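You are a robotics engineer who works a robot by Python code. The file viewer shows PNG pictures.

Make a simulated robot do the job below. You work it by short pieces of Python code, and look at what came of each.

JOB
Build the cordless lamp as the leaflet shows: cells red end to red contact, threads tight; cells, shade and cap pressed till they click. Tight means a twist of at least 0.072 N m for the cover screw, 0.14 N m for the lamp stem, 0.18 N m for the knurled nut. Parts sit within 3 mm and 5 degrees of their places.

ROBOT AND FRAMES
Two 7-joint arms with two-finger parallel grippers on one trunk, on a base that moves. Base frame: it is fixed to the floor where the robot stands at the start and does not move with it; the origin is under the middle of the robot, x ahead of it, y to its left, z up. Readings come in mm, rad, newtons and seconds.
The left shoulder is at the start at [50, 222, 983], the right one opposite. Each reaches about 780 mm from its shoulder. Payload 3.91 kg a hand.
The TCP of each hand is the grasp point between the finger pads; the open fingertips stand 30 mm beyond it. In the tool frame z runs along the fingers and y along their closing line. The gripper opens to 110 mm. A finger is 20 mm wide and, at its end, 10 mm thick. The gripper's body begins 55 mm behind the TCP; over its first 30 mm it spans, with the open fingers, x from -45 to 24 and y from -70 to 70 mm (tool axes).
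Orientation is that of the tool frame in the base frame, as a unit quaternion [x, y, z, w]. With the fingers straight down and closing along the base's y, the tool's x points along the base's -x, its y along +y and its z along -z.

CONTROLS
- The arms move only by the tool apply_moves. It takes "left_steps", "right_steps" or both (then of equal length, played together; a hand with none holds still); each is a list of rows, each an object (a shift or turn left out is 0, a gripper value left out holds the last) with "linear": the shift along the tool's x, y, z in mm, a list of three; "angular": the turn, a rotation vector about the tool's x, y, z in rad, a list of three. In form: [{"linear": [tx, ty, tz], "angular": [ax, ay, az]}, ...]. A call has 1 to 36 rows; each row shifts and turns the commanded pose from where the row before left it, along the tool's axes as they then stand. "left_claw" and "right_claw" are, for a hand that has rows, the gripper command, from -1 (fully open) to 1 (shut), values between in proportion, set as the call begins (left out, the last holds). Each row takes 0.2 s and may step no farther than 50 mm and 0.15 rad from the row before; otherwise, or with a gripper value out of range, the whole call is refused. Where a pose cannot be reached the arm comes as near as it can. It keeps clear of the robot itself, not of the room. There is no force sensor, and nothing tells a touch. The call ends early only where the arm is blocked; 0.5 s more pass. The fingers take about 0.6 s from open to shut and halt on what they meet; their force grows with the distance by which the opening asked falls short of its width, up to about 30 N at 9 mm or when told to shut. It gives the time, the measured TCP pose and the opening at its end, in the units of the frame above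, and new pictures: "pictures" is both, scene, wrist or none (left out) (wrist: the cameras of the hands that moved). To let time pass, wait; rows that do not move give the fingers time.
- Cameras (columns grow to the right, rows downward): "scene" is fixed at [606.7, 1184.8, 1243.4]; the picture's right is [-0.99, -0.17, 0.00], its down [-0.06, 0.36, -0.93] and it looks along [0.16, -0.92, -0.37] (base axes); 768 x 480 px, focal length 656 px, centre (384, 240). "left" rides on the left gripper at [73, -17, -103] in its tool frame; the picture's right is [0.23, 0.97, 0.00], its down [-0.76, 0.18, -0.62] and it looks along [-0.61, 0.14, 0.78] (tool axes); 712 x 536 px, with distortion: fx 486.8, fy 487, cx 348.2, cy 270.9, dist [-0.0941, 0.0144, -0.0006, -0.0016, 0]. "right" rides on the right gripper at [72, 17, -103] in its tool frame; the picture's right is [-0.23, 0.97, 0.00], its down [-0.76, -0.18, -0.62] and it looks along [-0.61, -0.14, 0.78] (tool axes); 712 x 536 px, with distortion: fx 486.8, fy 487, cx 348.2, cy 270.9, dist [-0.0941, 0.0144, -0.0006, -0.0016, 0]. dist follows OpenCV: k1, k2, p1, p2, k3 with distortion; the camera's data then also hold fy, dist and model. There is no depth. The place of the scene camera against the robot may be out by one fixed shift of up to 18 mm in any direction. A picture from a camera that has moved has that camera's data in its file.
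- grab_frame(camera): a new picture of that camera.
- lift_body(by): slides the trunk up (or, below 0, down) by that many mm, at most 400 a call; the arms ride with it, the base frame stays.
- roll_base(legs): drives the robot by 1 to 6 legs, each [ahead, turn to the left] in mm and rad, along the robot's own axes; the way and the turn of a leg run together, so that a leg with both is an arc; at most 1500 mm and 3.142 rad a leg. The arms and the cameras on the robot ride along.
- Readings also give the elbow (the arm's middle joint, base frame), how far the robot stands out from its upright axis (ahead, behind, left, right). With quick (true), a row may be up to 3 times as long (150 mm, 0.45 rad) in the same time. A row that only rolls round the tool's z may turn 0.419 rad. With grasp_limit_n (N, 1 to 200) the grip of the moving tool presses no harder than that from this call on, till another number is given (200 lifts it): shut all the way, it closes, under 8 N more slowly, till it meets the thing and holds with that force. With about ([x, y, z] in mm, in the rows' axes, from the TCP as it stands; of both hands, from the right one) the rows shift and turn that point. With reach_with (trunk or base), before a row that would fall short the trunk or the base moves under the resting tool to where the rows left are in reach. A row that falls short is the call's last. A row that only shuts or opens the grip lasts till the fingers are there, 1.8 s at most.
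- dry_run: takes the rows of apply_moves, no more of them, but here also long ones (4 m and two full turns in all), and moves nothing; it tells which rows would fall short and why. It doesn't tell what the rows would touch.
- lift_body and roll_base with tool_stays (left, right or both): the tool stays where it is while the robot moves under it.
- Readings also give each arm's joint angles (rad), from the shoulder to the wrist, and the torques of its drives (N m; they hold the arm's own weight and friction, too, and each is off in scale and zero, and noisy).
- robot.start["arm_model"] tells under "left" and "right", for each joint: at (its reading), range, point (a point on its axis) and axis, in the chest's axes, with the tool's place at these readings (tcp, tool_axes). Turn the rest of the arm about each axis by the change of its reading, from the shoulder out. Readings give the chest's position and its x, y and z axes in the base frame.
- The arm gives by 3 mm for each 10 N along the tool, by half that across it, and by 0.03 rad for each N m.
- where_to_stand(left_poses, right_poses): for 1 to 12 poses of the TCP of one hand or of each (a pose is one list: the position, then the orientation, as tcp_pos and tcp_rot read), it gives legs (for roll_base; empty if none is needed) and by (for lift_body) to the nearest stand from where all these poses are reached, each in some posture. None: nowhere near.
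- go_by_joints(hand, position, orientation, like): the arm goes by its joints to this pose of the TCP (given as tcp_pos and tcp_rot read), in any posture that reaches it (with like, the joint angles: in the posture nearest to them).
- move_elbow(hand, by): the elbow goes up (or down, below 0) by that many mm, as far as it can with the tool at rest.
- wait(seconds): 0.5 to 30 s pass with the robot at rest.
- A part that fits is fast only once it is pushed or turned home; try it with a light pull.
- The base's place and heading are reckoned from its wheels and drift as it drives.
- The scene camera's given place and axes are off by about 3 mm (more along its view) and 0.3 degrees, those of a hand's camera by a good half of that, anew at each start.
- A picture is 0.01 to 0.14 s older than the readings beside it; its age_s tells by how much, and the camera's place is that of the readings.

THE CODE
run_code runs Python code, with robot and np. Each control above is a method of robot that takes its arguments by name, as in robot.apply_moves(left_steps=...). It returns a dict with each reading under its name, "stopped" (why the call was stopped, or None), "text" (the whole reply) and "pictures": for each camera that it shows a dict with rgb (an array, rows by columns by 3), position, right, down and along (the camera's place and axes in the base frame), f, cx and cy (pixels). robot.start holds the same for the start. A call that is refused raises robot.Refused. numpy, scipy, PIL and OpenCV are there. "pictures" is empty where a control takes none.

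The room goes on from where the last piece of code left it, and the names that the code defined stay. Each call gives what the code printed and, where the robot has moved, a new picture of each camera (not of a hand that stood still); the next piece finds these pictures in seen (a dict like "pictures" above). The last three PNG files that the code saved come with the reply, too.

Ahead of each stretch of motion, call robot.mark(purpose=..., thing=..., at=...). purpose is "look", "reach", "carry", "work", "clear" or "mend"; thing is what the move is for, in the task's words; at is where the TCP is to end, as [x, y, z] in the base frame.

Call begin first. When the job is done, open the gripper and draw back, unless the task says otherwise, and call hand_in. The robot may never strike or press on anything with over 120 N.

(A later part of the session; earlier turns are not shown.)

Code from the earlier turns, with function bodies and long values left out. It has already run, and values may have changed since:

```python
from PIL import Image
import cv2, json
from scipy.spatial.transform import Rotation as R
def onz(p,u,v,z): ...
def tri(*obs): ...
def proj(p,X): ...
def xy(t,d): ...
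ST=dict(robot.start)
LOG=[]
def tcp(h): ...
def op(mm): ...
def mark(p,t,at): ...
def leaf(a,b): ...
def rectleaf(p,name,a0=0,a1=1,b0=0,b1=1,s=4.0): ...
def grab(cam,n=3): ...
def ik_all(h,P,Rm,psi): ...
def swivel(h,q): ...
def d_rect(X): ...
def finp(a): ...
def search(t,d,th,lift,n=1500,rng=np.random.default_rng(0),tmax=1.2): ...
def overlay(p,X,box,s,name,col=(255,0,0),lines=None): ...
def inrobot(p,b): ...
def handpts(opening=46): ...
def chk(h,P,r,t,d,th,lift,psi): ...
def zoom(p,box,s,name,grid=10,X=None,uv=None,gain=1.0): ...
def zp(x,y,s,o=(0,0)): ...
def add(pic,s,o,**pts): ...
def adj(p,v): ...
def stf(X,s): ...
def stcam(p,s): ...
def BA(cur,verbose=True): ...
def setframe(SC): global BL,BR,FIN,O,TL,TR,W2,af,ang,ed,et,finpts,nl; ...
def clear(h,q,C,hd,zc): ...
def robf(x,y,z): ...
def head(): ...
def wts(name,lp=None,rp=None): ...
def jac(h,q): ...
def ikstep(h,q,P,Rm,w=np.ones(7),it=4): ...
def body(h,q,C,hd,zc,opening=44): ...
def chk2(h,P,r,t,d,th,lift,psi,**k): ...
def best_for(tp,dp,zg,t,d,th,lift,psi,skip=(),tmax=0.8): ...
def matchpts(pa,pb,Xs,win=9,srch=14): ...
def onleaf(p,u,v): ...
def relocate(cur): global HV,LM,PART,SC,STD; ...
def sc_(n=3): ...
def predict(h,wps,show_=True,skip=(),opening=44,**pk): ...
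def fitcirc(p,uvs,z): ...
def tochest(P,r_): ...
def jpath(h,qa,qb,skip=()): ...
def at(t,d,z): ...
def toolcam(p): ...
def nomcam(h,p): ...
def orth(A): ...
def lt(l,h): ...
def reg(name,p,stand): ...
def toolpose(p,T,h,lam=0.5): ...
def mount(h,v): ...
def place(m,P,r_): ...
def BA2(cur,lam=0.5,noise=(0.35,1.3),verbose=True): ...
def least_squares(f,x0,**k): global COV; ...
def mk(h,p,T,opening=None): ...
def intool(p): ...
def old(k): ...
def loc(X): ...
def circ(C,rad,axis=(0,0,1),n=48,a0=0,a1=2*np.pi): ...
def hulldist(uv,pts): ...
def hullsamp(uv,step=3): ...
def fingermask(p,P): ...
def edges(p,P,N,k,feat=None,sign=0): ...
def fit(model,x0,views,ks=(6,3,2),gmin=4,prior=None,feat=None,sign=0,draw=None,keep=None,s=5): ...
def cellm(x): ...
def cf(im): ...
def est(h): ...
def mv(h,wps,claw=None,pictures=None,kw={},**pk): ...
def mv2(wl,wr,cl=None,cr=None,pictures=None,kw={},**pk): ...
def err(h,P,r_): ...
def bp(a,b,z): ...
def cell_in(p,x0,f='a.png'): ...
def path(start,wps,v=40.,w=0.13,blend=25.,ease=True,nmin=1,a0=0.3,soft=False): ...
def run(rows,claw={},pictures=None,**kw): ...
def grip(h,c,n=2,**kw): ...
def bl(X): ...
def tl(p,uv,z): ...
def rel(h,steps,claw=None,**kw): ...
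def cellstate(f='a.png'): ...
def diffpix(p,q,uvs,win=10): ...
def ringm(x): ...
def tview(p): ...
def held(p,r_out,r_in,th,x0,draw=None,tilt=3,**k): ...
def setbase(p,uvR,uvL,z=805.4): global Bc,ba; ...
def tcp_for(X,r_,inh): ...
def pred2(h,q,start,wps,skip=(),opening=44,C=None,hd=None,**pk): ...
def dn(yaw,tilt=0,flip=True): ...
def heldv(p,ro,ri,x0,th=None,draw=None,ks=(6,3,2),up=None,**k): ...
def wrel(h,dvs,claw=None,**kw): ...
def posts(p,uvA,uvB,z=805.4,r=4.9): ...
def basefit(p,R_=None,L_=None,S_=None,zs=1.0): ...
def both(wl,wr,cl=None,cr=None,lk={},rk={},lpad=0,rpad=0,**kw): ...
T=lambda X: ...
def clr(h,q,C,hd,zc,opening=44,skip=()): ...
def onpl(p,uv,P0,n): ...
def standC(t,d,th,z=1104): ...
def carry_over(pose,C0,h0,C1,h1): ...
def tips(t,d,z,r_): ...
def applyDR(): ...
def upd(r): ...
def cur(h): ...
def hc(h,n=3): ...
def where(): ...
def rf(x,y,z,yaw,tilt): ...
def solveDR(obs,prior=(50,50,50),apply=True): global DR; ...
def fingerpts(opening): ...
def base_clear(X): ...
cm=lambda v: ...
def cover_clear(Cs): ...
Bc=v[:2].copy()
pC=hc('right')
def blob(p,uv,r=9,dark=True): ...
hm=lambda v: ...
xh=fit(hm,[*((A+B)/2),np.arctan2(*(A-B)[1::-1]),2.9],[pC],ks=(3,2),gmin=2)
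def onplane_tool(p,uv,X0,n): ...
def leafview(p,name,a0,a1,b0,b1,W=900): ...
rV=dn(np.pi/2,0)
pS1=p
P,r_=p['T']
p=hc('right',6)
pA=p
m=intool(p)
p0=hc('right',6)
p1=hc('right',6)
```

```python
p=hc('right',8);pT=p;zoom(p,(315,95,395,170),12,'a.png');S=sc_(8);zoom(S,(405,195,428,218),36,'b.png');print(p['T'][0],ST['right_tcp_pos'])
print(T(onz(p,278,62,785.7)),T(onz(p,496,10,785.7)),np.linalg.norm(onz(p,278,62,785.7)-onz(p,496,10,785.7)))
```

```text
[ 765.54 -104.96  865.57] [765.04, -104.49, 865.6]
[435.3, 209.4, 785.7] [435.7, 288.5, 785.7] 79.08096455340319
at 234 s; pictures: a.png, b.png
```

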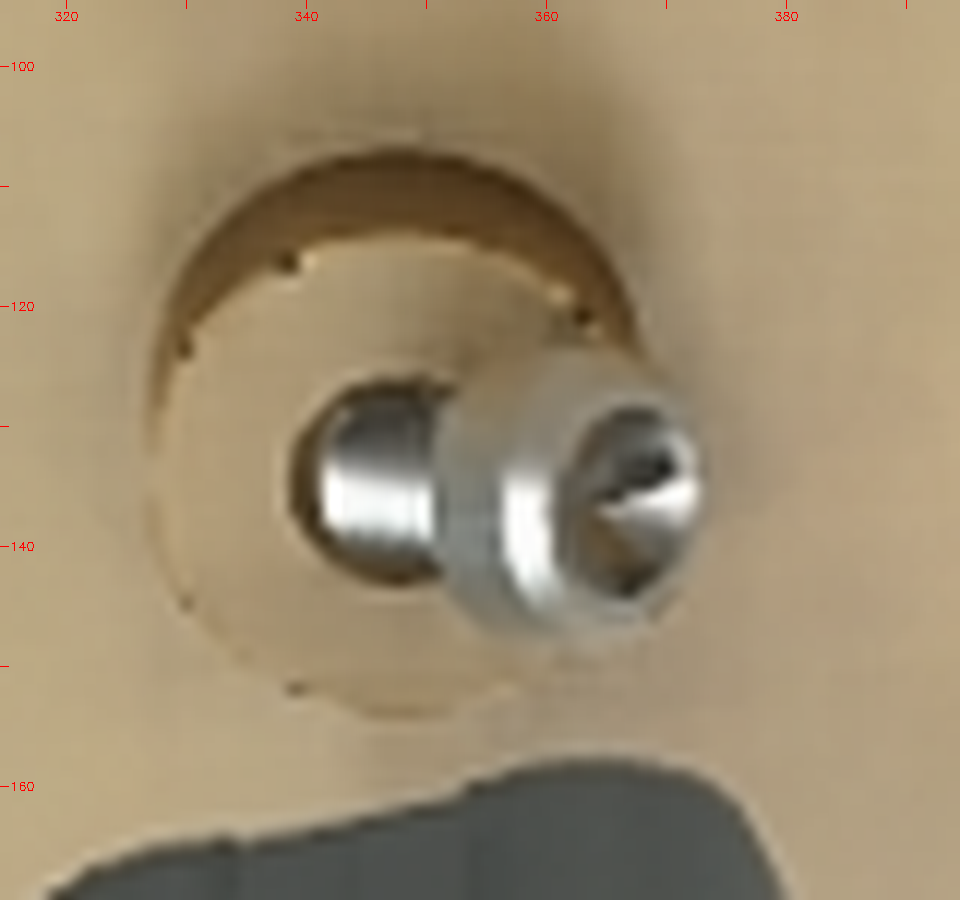

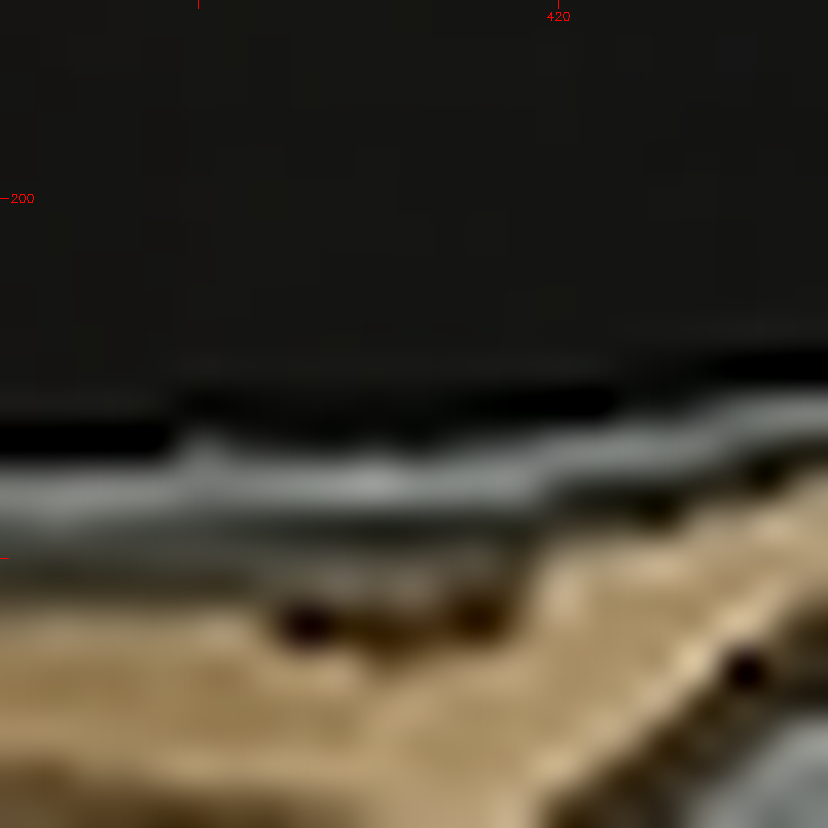

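```python
print('pA tcp',pA['T'][0],'gripped',p0['T'][0])
def corner(p,uv,w=5):
    g=cv2.cvtColor(p['rgb'],cv2.COLOR_RGB2GRAY).astype(np.float32);return cv2.cornerSubPix(g,np.array([[uv]],np.float32),(w,w),(-1,-1),(3,40,0.001))[0,0]
Image.fromarray(np.hstack([zoom(pA,b,9,None) for b in((240,80,290,130),(510,15,560,65),(457,145,507,195))])).save('a.png')
hold=lambda v:[np.vstack([circ(v[:3],v[3]),circ([v[0],v[1],785.7],v[3])]),circ(v[:3],v[3])]
xh1=fit(hold,[*onz(pT,347.8,134.5,793),7.9],[pT],ks=(2,1.5),gmin=2,keep=lambda p,j,E:E[:,0]<352,prior=[2,2,2,0.5],draw='b.png')
```

```text
pA tcp [ 766.08 -104.58  823.39] gripped [ 765.55 -104.93  824.32]
fit [ 765.15 -104.26  793.48    8.16] n 80 median 0.33
at 234 s; pictures: a.png, b.png
```

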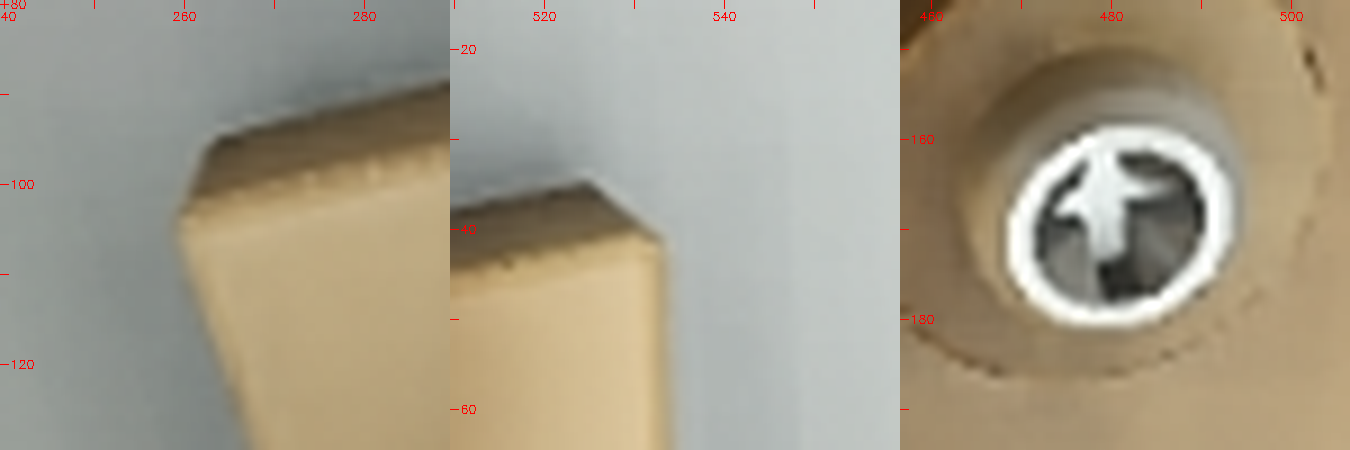

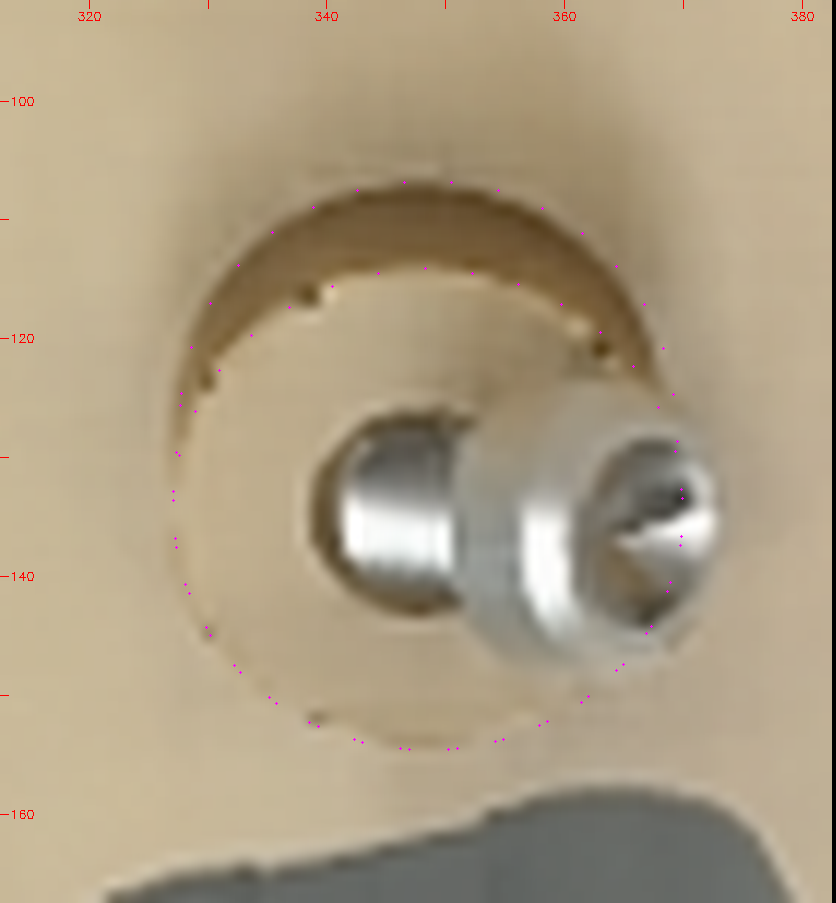

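```python
LA=[(onz(pA,259.3,103.5,785.7),),(onz(pA,533.2,41.3,785.7),),(onz(pA,481,169.6,798.6),),(onz(pA,263.5,94.8,779.7),),(onz(pA,524.7,34.7,779.7),)]
LA=np.array([a[0] for a in LA])
def relpose(ref,p,X,win=10):
    """translation of the camera pose that makes landmarks X (as ref saw them) fit picture p"""
    ga=cv2.cvtColor(ref['rgb'],cv2.COLOR_RGB2GRAY).astype(np.float32);gb=cv2.cvtColor(p['rgb'],cv2.COLOR_RGB2GRAY).astype(np.float32);ua=proj(ref,X);ub=proj(p,X);ob=[];sc=[]
    for a,b in zip(ua,ub):
        Tm=cv2.getRectSubPix(ga,(2*win+1,2*win+1),tuple(map(float,a)));s=9;W_=cv2.getRectSubPix(gb,(2*(win+s)+1,2*(win+s)+1),tuple(map(float,b)))
        m=cv2.matchTemplate(W_,Tm,cv2.TM_CCOEFF_NORMED);j,i=np.unravel_index(m.argmax(),m.shape);i=np.clip(i,1,2*s-1);j=np.clip(j,1,2*s-1)
        dx=(m[j,i-1]-m[j,i+1])/(2*(m[j,i-1]-2*m[j,i]+m[j,i+1]));dy=(m[j-1,i]-m[j+1,i])/(2*(m[j-1,i]-2*m[j,i]+m[j+1,i]));ob.append(b+[i+dx-s,j+dy-s]);sc.append(m.max())
    ob=np.array(ob);P=p['T'][0]
    def res(v): return np.r_[(proj(p,R.from_rotvec(-v[3:]/1000).apply(X-v[:3]-P)+P)-ob).ravel()/0.2,v[3:]/3]
    s=least_squares(res,np.zeros(6),loss='soft_l1');print('corr',s.x,'match',np.round(sc,2),'res',np.abs(s.fun[:-3]).max().round(1)*0.2);return P+s.x[:3]
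G1=np.array([765.5,-104.2,825.6]);P=cur('right')[0]
mark('mend','cover screw',G1)
mv('right',[(np.r_[G1[:2],850],rV),(G1,rV)],claw=op(29),v=15,blend=4)
p=hc('right',6);print(p['T'][0],relpose(pA,p,LA),ST['right_opening']);zoom(p,(290,140,420,240),7,'a.png')
```

```text
corr [ 0.02  0.26 -0.9  -0.78  0.96  1.06] match [0.99 0.99 0.96 0.98 0.98] res 0.42000000000000004
[ 764.15 -103.92  826.63] [ 764.18 -103.66  825.73] 28.8
at 235 s; pictures: scene, right, a.png
```

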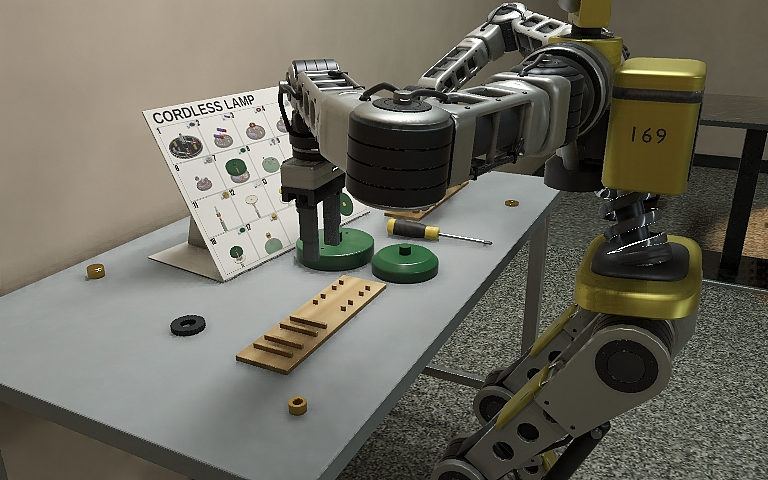

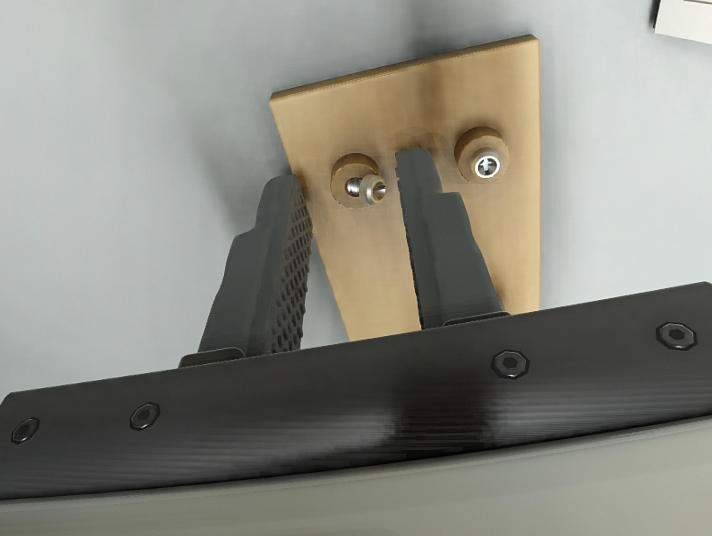

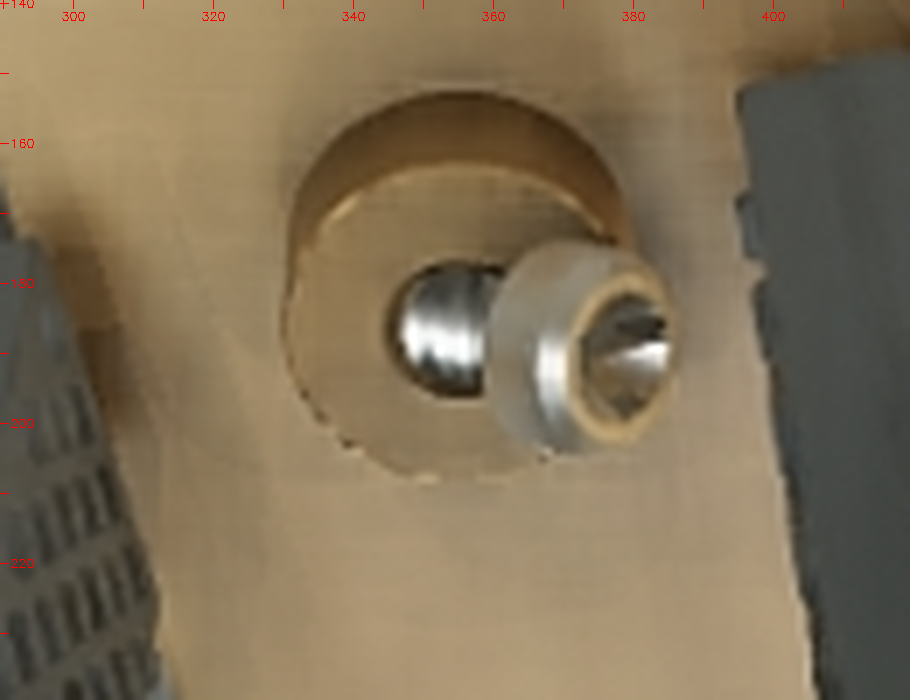

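```python
pT2=p
grip('right',op(12.5),n=6,grasp_limit_n=2)
p=hc('right',6);zoom(p,(290,140,420,240),7,'a.png')
```

```text
opening 13.0
at 237 s; pictures: scene, right, a.png
```

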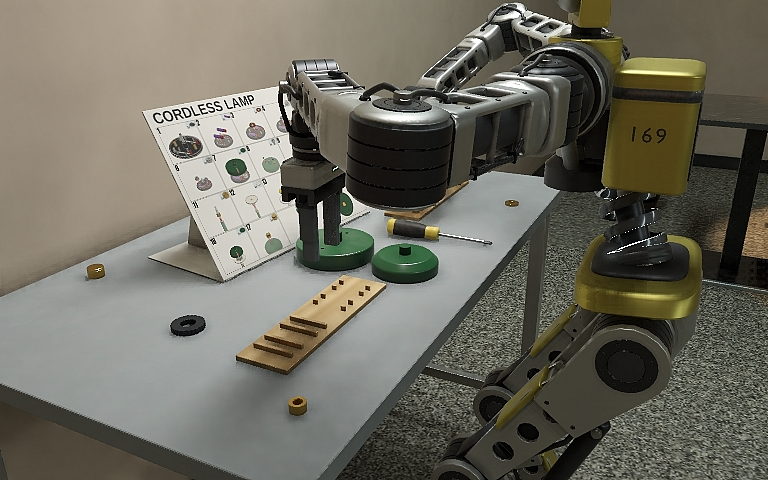

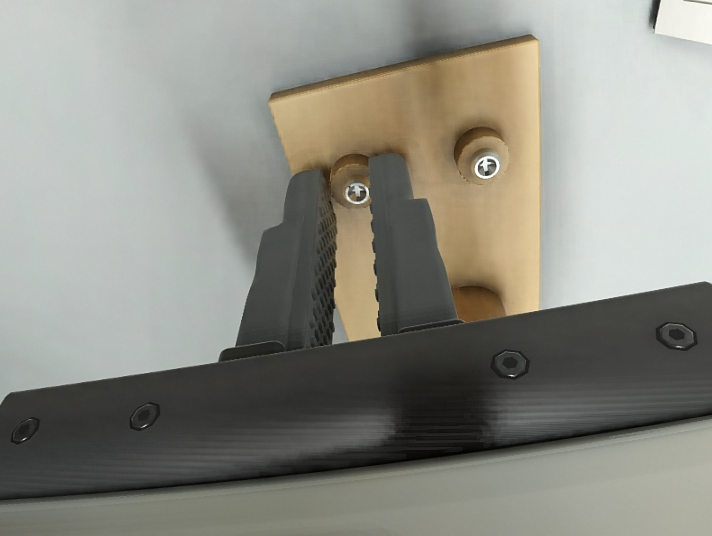

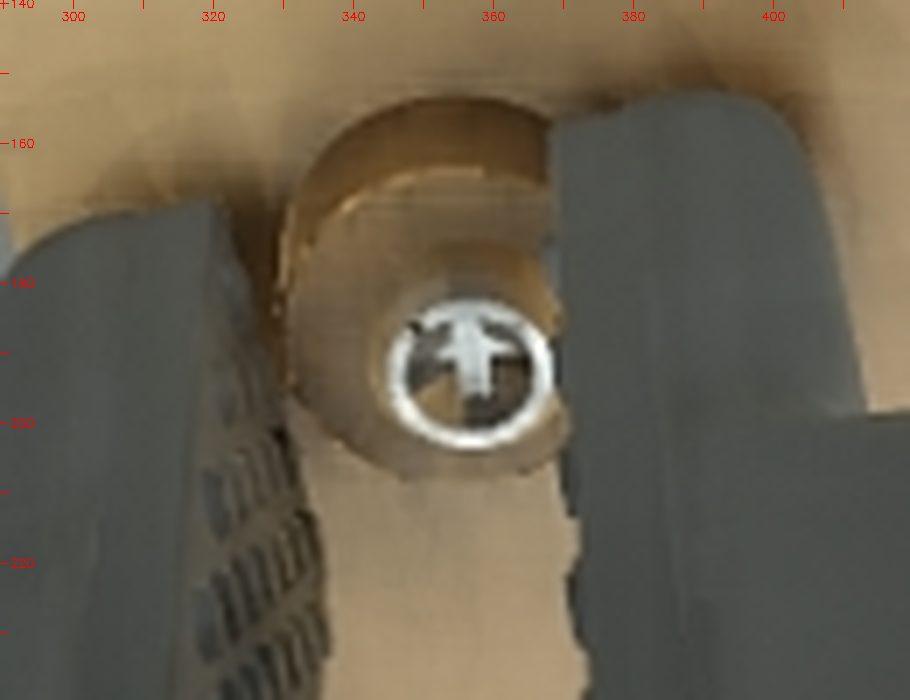

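```python
mark('reach','cover screw',G1-[0,0,2])
rel('right',[[0.4,1.1,0.9],[0,0,0.8]])
p=hc('right',6);print(relpose(pA,p,LA),ST['right_opening']);zoom(p,(310,150,390,230),11,'a.png',X=[p['T'][0]+p['T'][1].apply([0,0,z]) for z in(25.3,30)])
```

```text
corr [ 0.15 -0.07 -0.61 -0.37  0.9   0.89] match [0.99 0.99 0.97 0.98 0.98] res 0.5
[ 765.42 -103.77  825.36] 12.5
at 238 s; pictures: scene, a.png
```

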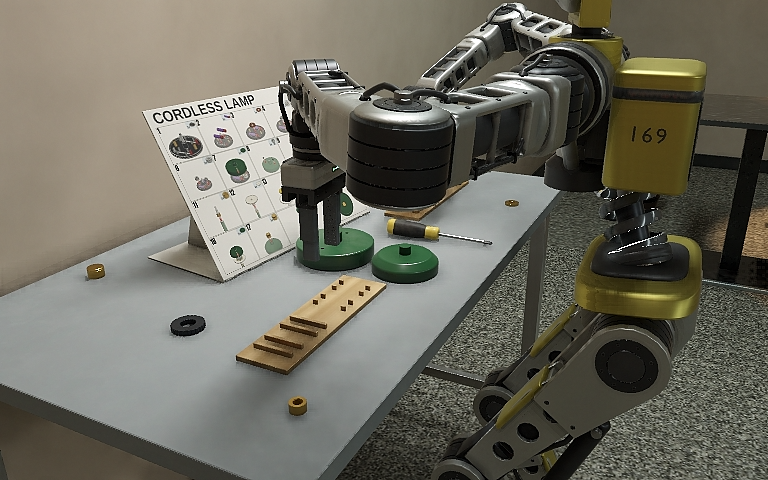

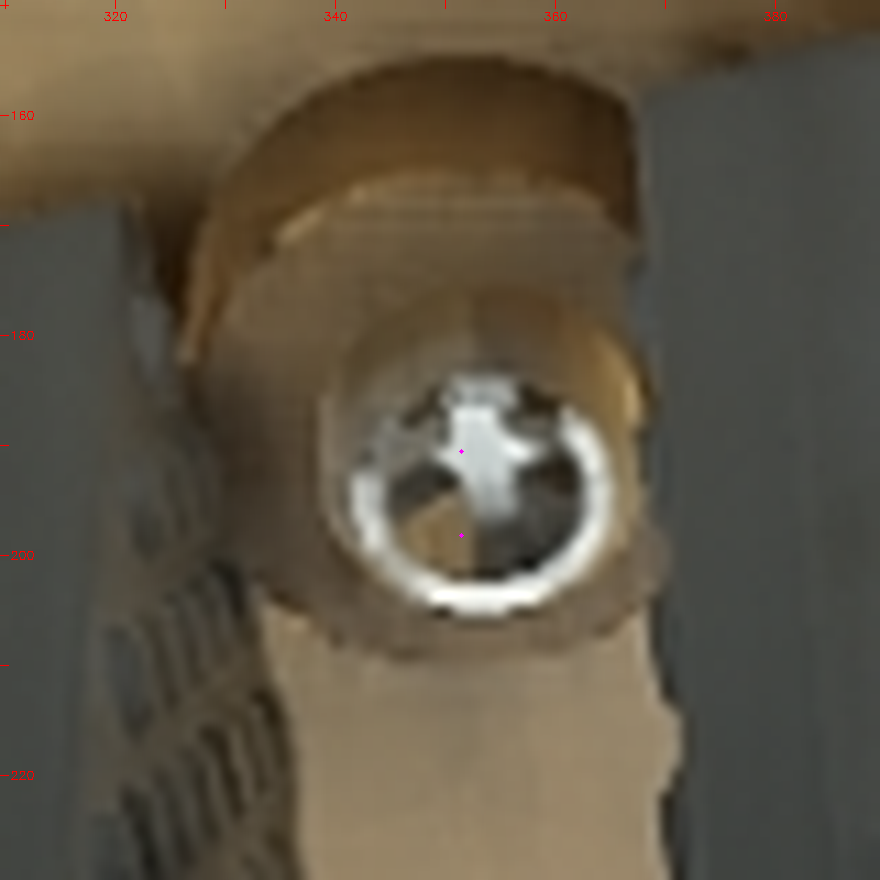

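```python
rel('right',[[1.2,0.3,-0.7]])
p=hc('right',6);print(relpose(pA,p,LA))
grip('right',1,n=4,grasp_limit_n=7)
p0=hc('right',6);print(relpose(pA,p0,LA))
Image.fromarray(np.hstack([zoom(q,(320,160,385,225),11,None,X=[q['T'][0]+q['T'][1].apply([0,0,z]) for z in(25,30)]) for q in(p,p0)])).save('a.png')
```

```text
corr [ 0.15 -0.06 -0.58 -0.82  1.04  1.15] match [0.99 0.98 0.97 0.99 0.98] res 0.42000000000000004
[ 765.44 -103.76  825.38]
opening 8.1
corr [-0.36  1.04 -0.93 -0.65  1.17  1.25] match [0.99 0.98 0.96 0.99 0.98] res 0.4
[ 766.29 -103.23  825.38]
at 240 s; pictures: scene, right, a.png
```

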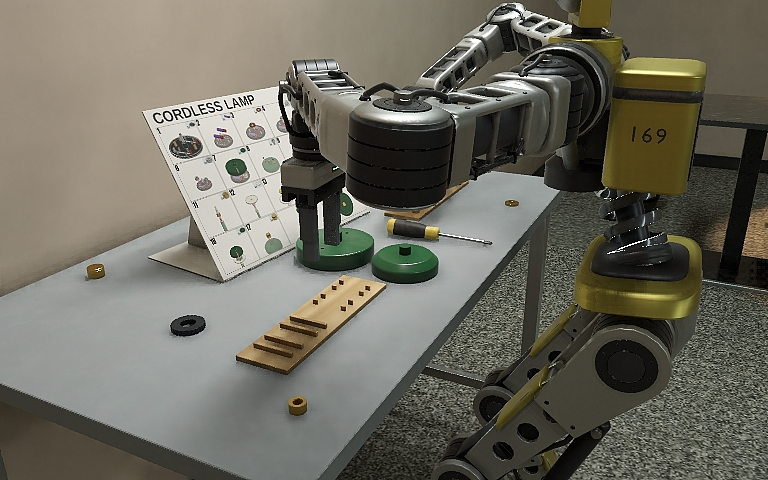

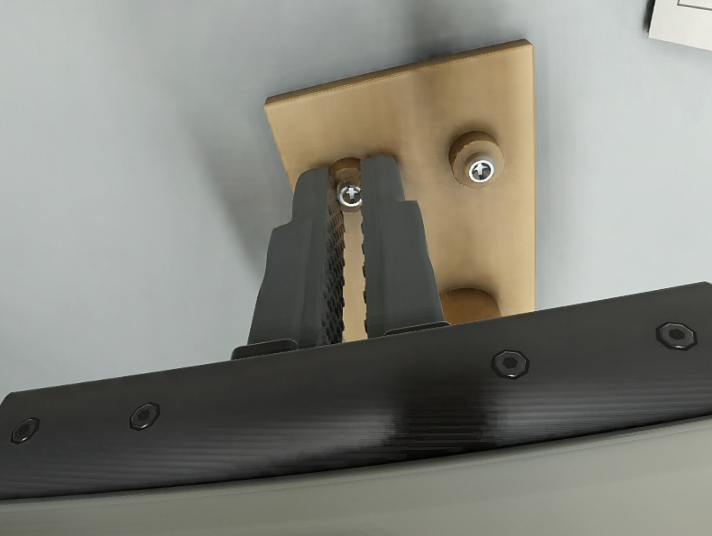

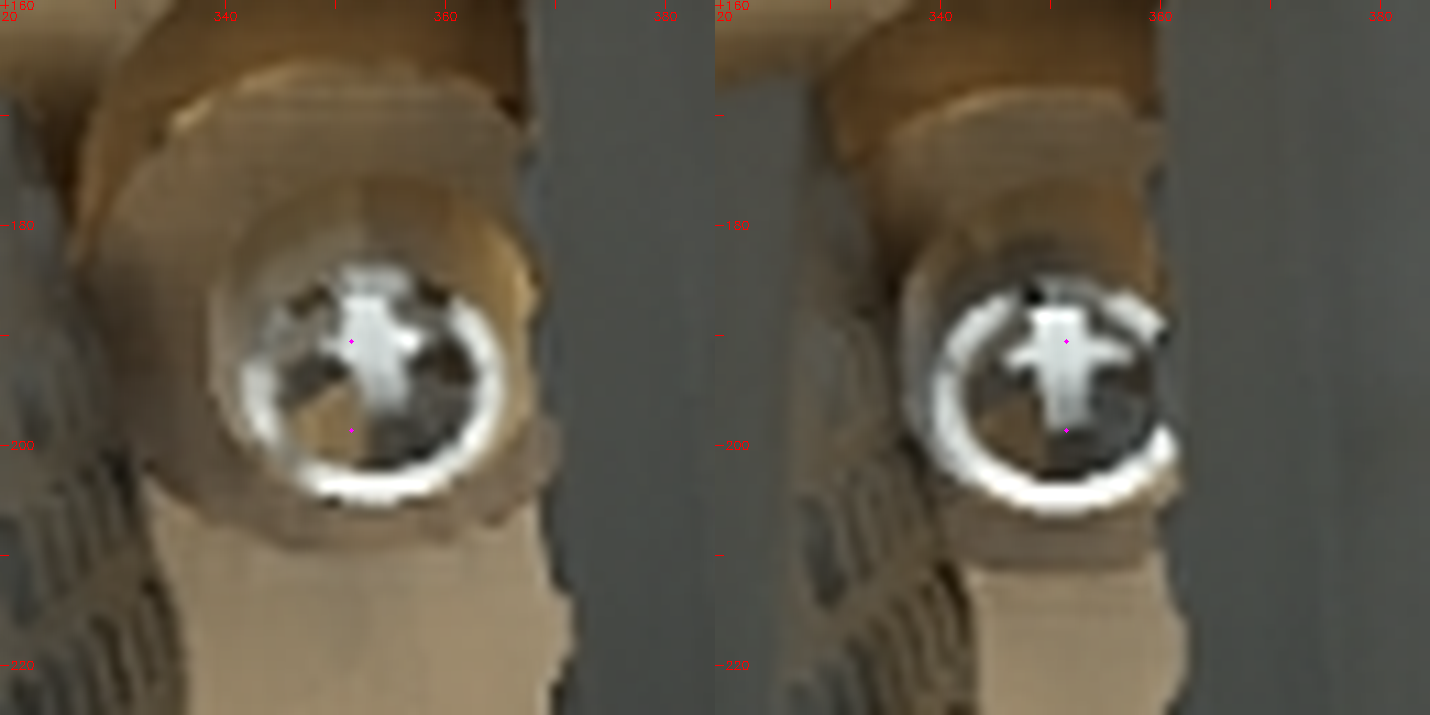

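```python
mark('carry','cover screw',bp(42.25,0,850))
rel('right',[[0,0,0],[0,0,-1.5],[0,0,-3],[0,0,-6],[0,0,-12],[0,0,-14],[0,0,-6]],grasp_limit_n=15)
p1=hc('right',8);print(ST['right_opening'],diffpix(p0,p1,[(351,196)],win=9))
zoom(p1,(320,155,385,220),14,'a.png',X=[p1['T'][0]+p1['T'][1].apply([0,0,z]) for z in(25,30,37.5)],gain=1.3)
```

```text
8.1 [(0.1, -0.1, 0.95)]
at 242 s; pictures: scene, right, a.png
```

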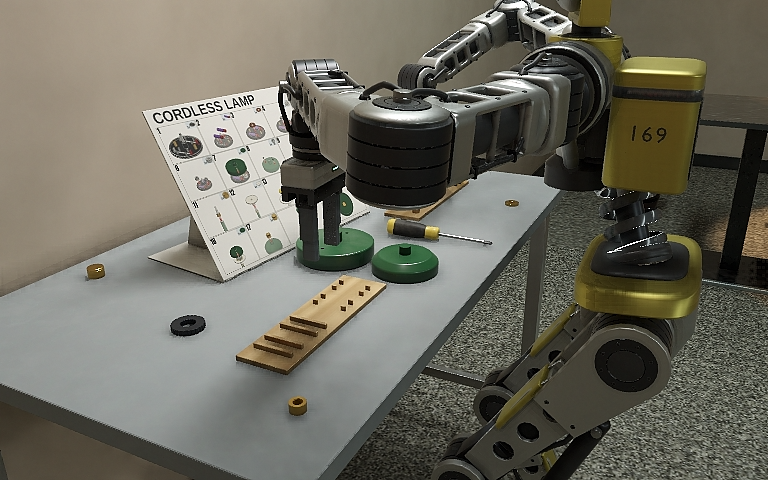

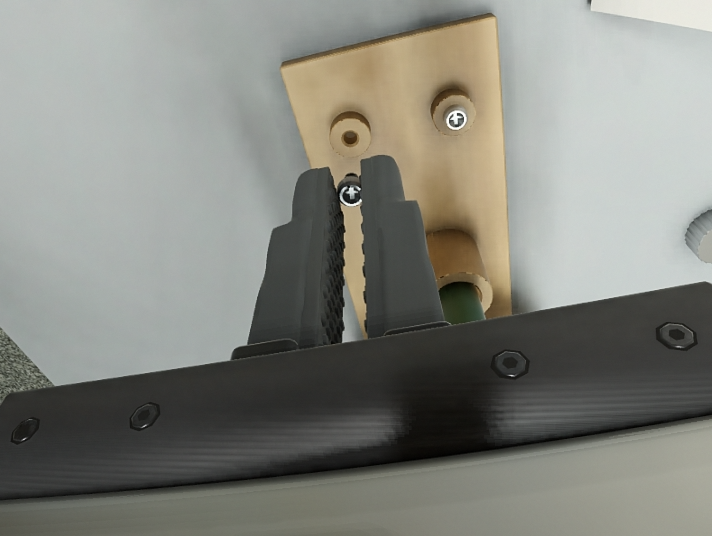

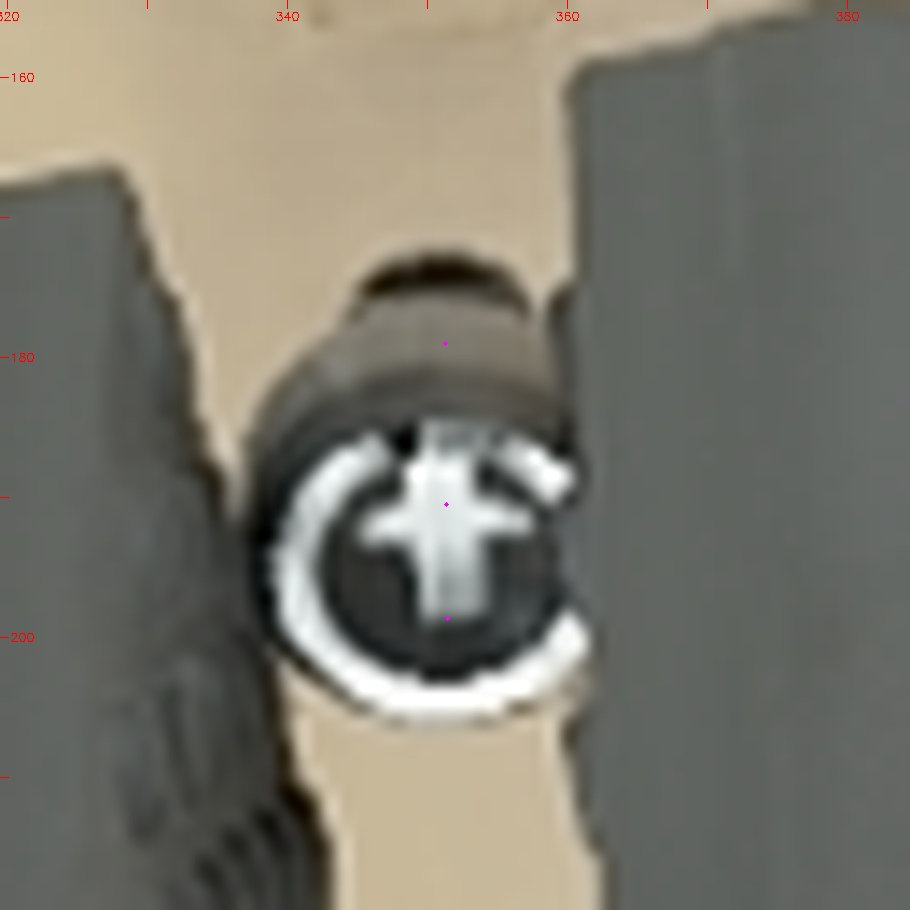

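```python
inScr=np.array([0.9,0,36.0]);hL=bp(42.25,0,808.5);hR=bp(-42.25,0,808.5)
for wind in(2.2,2.5,2.7):
    rI=dn(np.pi/2+wind,0);TI=tcp_for(hL+[0,0,9],rI,inScr)
    wp=[(np.r_[xy(480,232),885],dn(np.pi/2+0.3,0)),(np.r_[xy(600,250),900],dn(np.pi/2+wind*0.55,0)),(TI+[0,0,42],rI),(TI,rI)]
    q,w,e,mar=pred2('right',ST['right_joint angles'],tcp('right'),wp,opening=8,blend=15);print(wind,round(e),q,round(swivel('right',q),2),{k:v for k,v in w.items() if v<60})
    T0=TI-[0,0,13];wp2=[(T0,rI*R.from_euler('z',a)) for a in np.linspace(0,5.4,7)]
    q2,w,e,mar=pred2('right',q,(TI,rI),wp2,opening=8,blend=0);print('   ',round(e),q2,round(swivel('right',q2),2),{k:v for k,v in w.items() if v<60})
print([l for l in LOG[-1].items() if 'allow' in l[0]])
```

```text
2.2 0 [ 1.63 -0.17 -1.85  1.19 -1.41  1.32 -2.41] 1.3 {'stem': 35, 'cover': 14, 'base': 10, 'handle': 45}
    0 [ 1.87 -0.31 -2.25  1.18 -0.93  1.03  2.86] 0.77 {'cover': 1, 'base': 10}
2.5 0 [ 1.62 -0.17 -1.84  1.19 -1.42  1.33 -2.71] 1.31 {'stem': 35, 'cover': 14, 'base': 13, 'handle': 45}
    0 [ 1.84 -0.29 -2.21  1.18 -0.99  1.06  2.59] 0.82 {'cover': 1, 'base': 10}
2.7 0 [ 1.61 -0.17 -1.83  1.19 -1.43  1.34 -2.91] 1.32 {'stem': 35, 'cover': 14, 'base': 16, 'handle': 45}
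    0 [ 1.82 -0.28 -2.19  1.18 -1.02  1.07  2.4 ] 0.86 {'cover': 1, 'base': 10}
[("right joints allow a turn about the tool's z of", [3.316, -2.618])]
at 242 s; pictures: none, as the robot has not moved
```

```python
wind=2.5;rI=dn(np.pi/2+wind,0);TI=tcp_for(hL+[0,0,9],rI,inScr)
wp=[(np.r_[xy(480,232),885],dn(np.pi/2+0.3,0)),(np.r_[xy(600,250),900],dn(np.pi/2+wind*0.55,0)),(TI+[0,0,42],rI),(TI,rI)]
mark('carry','cover screw',TI)
mv('right',wp,blend=15);err('right',TI,rI)
p=hc('right',6);print(diffpix(p1,p,[(351,196)],win=9));zoom(p,(310,130,390,220),10,'a.png',X=np.vstack([circ(hL,2.95,n=16),[p['T'][0]+p['T'][1].apply(inScr)]]),gain=1.4)
```

```text
right at [897.59 179.14 852.5 ] off [ 1.79  1.55 -1.  ] rot off mrad [ 3.69 -4.48 -4.37] open 8.1 q7 -2.698
[(1.0, 1.3, 0.43)]
at 247 s; pictures: scene, right, a.png
```

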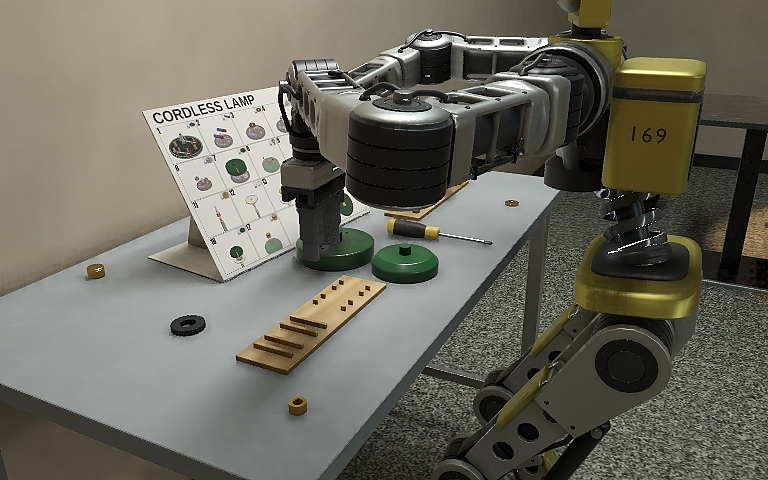

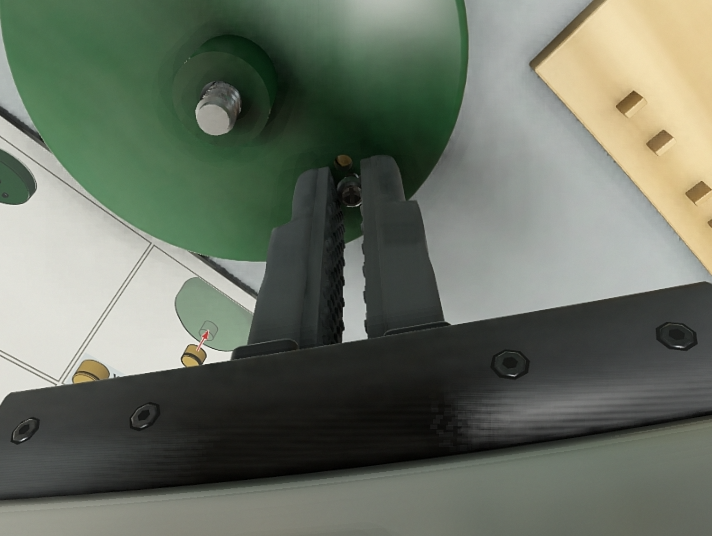

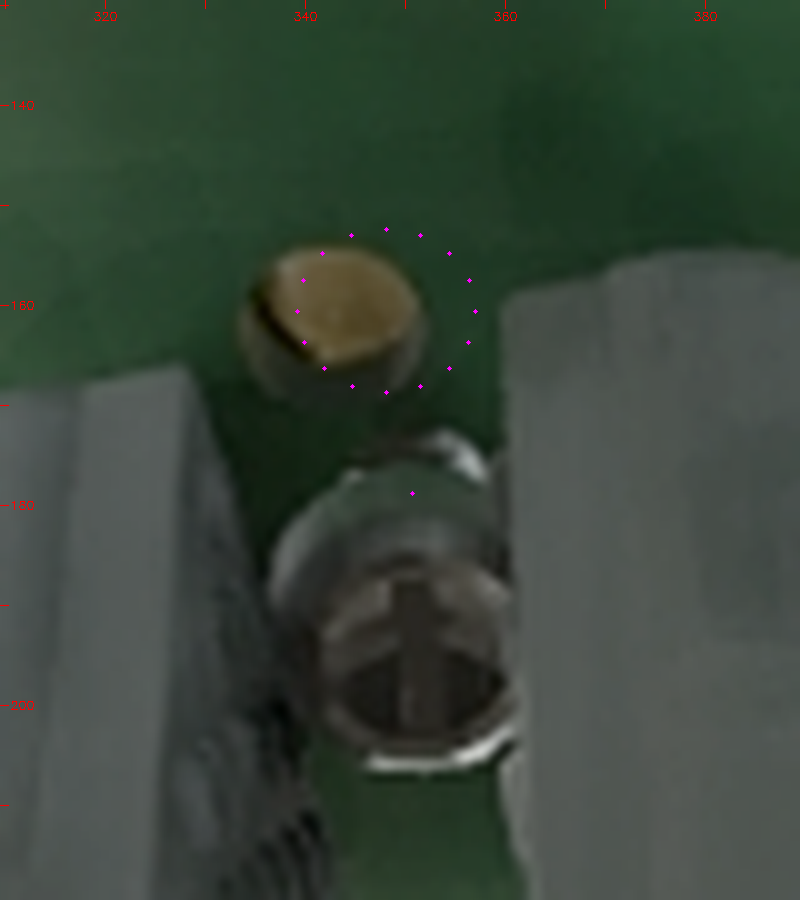

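```python
def fingmask(p,j,E):
    m=intool(p) if 'T' in p else p;w=p['open']/2
    ok=E[:,1]<(392-E[:,0]*0.155 if p['hand']=='right' else 285+E[:,0]*0.155)-10
    for sy in(-1,1):
        H_=cv2.convexHull(proj(m,[[x,sy*(w+y),z] for x in(-11,11) for y,z in((-1,31),(11,31),(16,10),(16,-50),(-1,-50))]).astype(np.float32))
        ok&=np.array([cv2.pointPolygonTest(H_,(float(a),float(b)),True)<-2 for a,b in E],bool) if len(E) else ok
    return ok
cvm=lambda v:[np.vstack([circ([v[0],v[1],v[2]-2],69.55),circ([v[0],v[1],v[2]-26],69.55),circ(v[:3],67.6)])]
for q,x0 in((pC,[*xh[:2],805.7]),(p,[*Bc,808.5])):
    xo=fit(cvm,x0,[q],ks=(6,3,2),keep=fingmask,draw='b.png')
P,r_=p['T']
for z in(xo[2]-1,xo[2],xo[2]+1):
    h_=onz(p,342.7,162,z);print(z,h_,np.linalg.norm(h_[:2]-xo[:2]),r_.inv().apply(h_-P))
print(onz(p,213.5,118,841.2),fit(lambda v:[circ(v[:3],4.07)],onz(p,213.5,118,841.2),[p],ks=(3,2)))
```

```text
fit [1001.01 -379.13  806.14] n 334 median 0.1
fit [882.93 135.31 810.06] n 277 median 0.15
809.0638802042035 [895.95 175.51 809.06] 42.251296214734154 [ 3.69 -2.03 43.42]
810.0638802042035 [895.49 175.33 810.06] 41.94187819411485 [ 4.17 -1.9  42.41]
811.0638802042035 [895.02 175.15 811.06] 41.636062429130405 [ 4.64 -1.78 41.41]
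fit [883.38 135.74 839.14] n 47 median 0.11
[881.9  136.12 841.2 ] [883.38 135.74 839.14]
at 247 s; pictures: b.png
```

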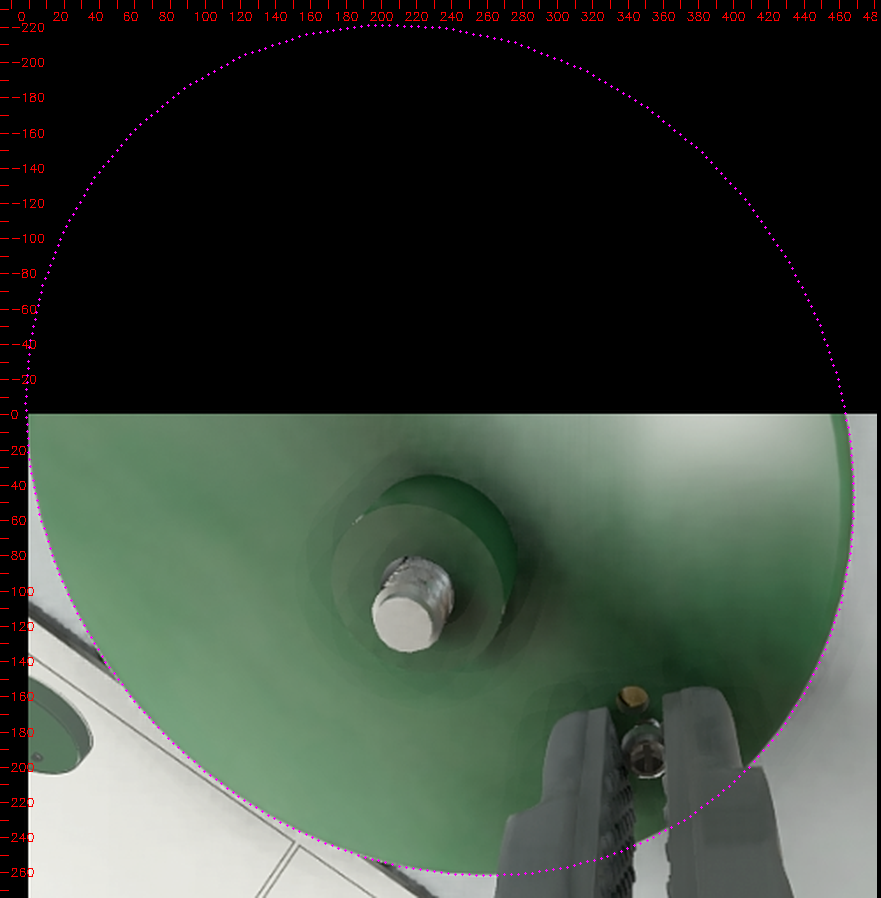

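```python
rel('right',[[2.2,-1.3,2.5],[0.7,-0.45,2.7]])
p=hc('right',8);P,r_=p['T']
xo=fit(cvm,xo,[p],ks=(6,3,2),keep=fingmask);ca=np.arctan2(175.5-135.31,895.9-882.93)
def holeT(p,xo,sg=1,dz=-0.7):
    P,r_=p['T'];h_=np.r_[xo[:2]+sg*42.25*np.array([np.cos(ca),np.sin(ca)]),xo[2]+dz];t=r_.inv().apply(h_-P);print('hole in tool',t);return h_,t
h_,t=holeT(p,xo)
zoom(p,(320,150,385,215),14,'a.png',X=np.vstack([circ(h_,2.95,n=16),[P+r_.apply(inScr)]]),gain=1.7)
```

```text
fit [883.36 134.22 810.18] n 288 median 0.2
hole in tool [-0.87 -1.19 38.38]
at 247 s; pictures: scene, right, a.png
```

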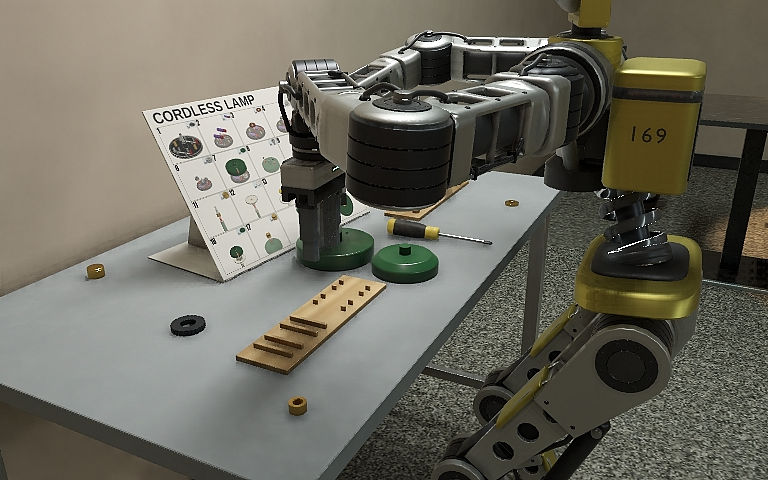

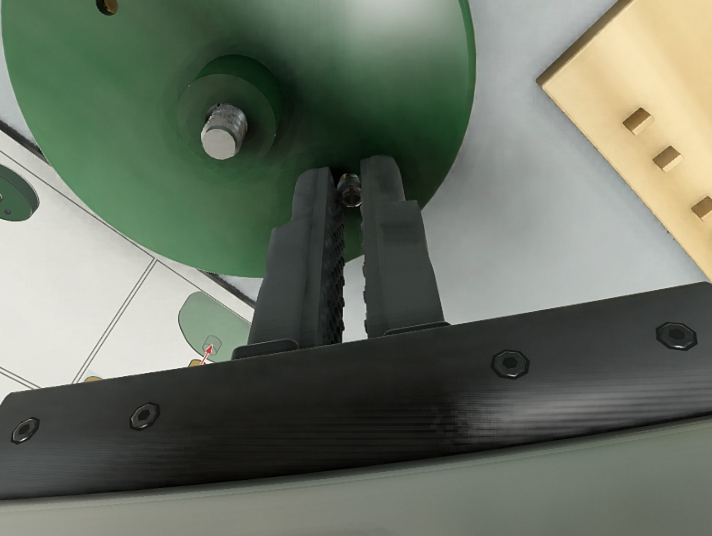

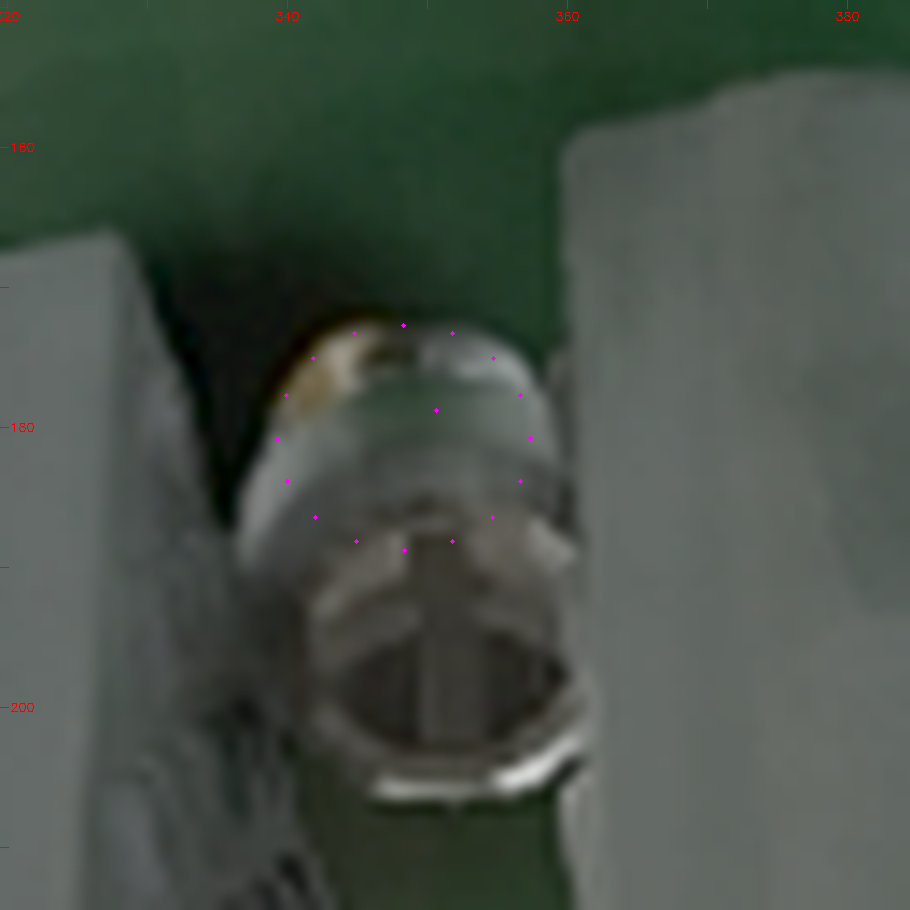

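```python
rel('right',[[-1.2,-0.9,0.3]])
p=hc('right',8);P,r_=p['T']
xo=fit(cvm,xo,[p],ks=(6,3,2),keep=fingmask);h_,t=holeT(p,xo)
zoom(p,(320,150,385,215),14,'a.png',X=np.vstack([circ(h_,2.95,n=16),[P+r_.apply(inScr)]]),gain=1.7);print(ST['right_joint angles'],LOG[-2]['right_joint angles'],LOG[-3]['right_joint angles'])
```

```text
fit [883.85 134.87 809.74] n 302 median 0.16
hole in tool [ 0.41  1.   39.56]
[1.604, -0.152, -1.831, 1.204, -1.445, 1.33, -2.695] [1.602, -0.15, -1.833, 1.216, -1.447, 1.328, -2.688] [1.607, -0.166, -1.826, 1.19, -1.44, 1.339, -2.698]
at 248 s; pictures: scene, a.png
```

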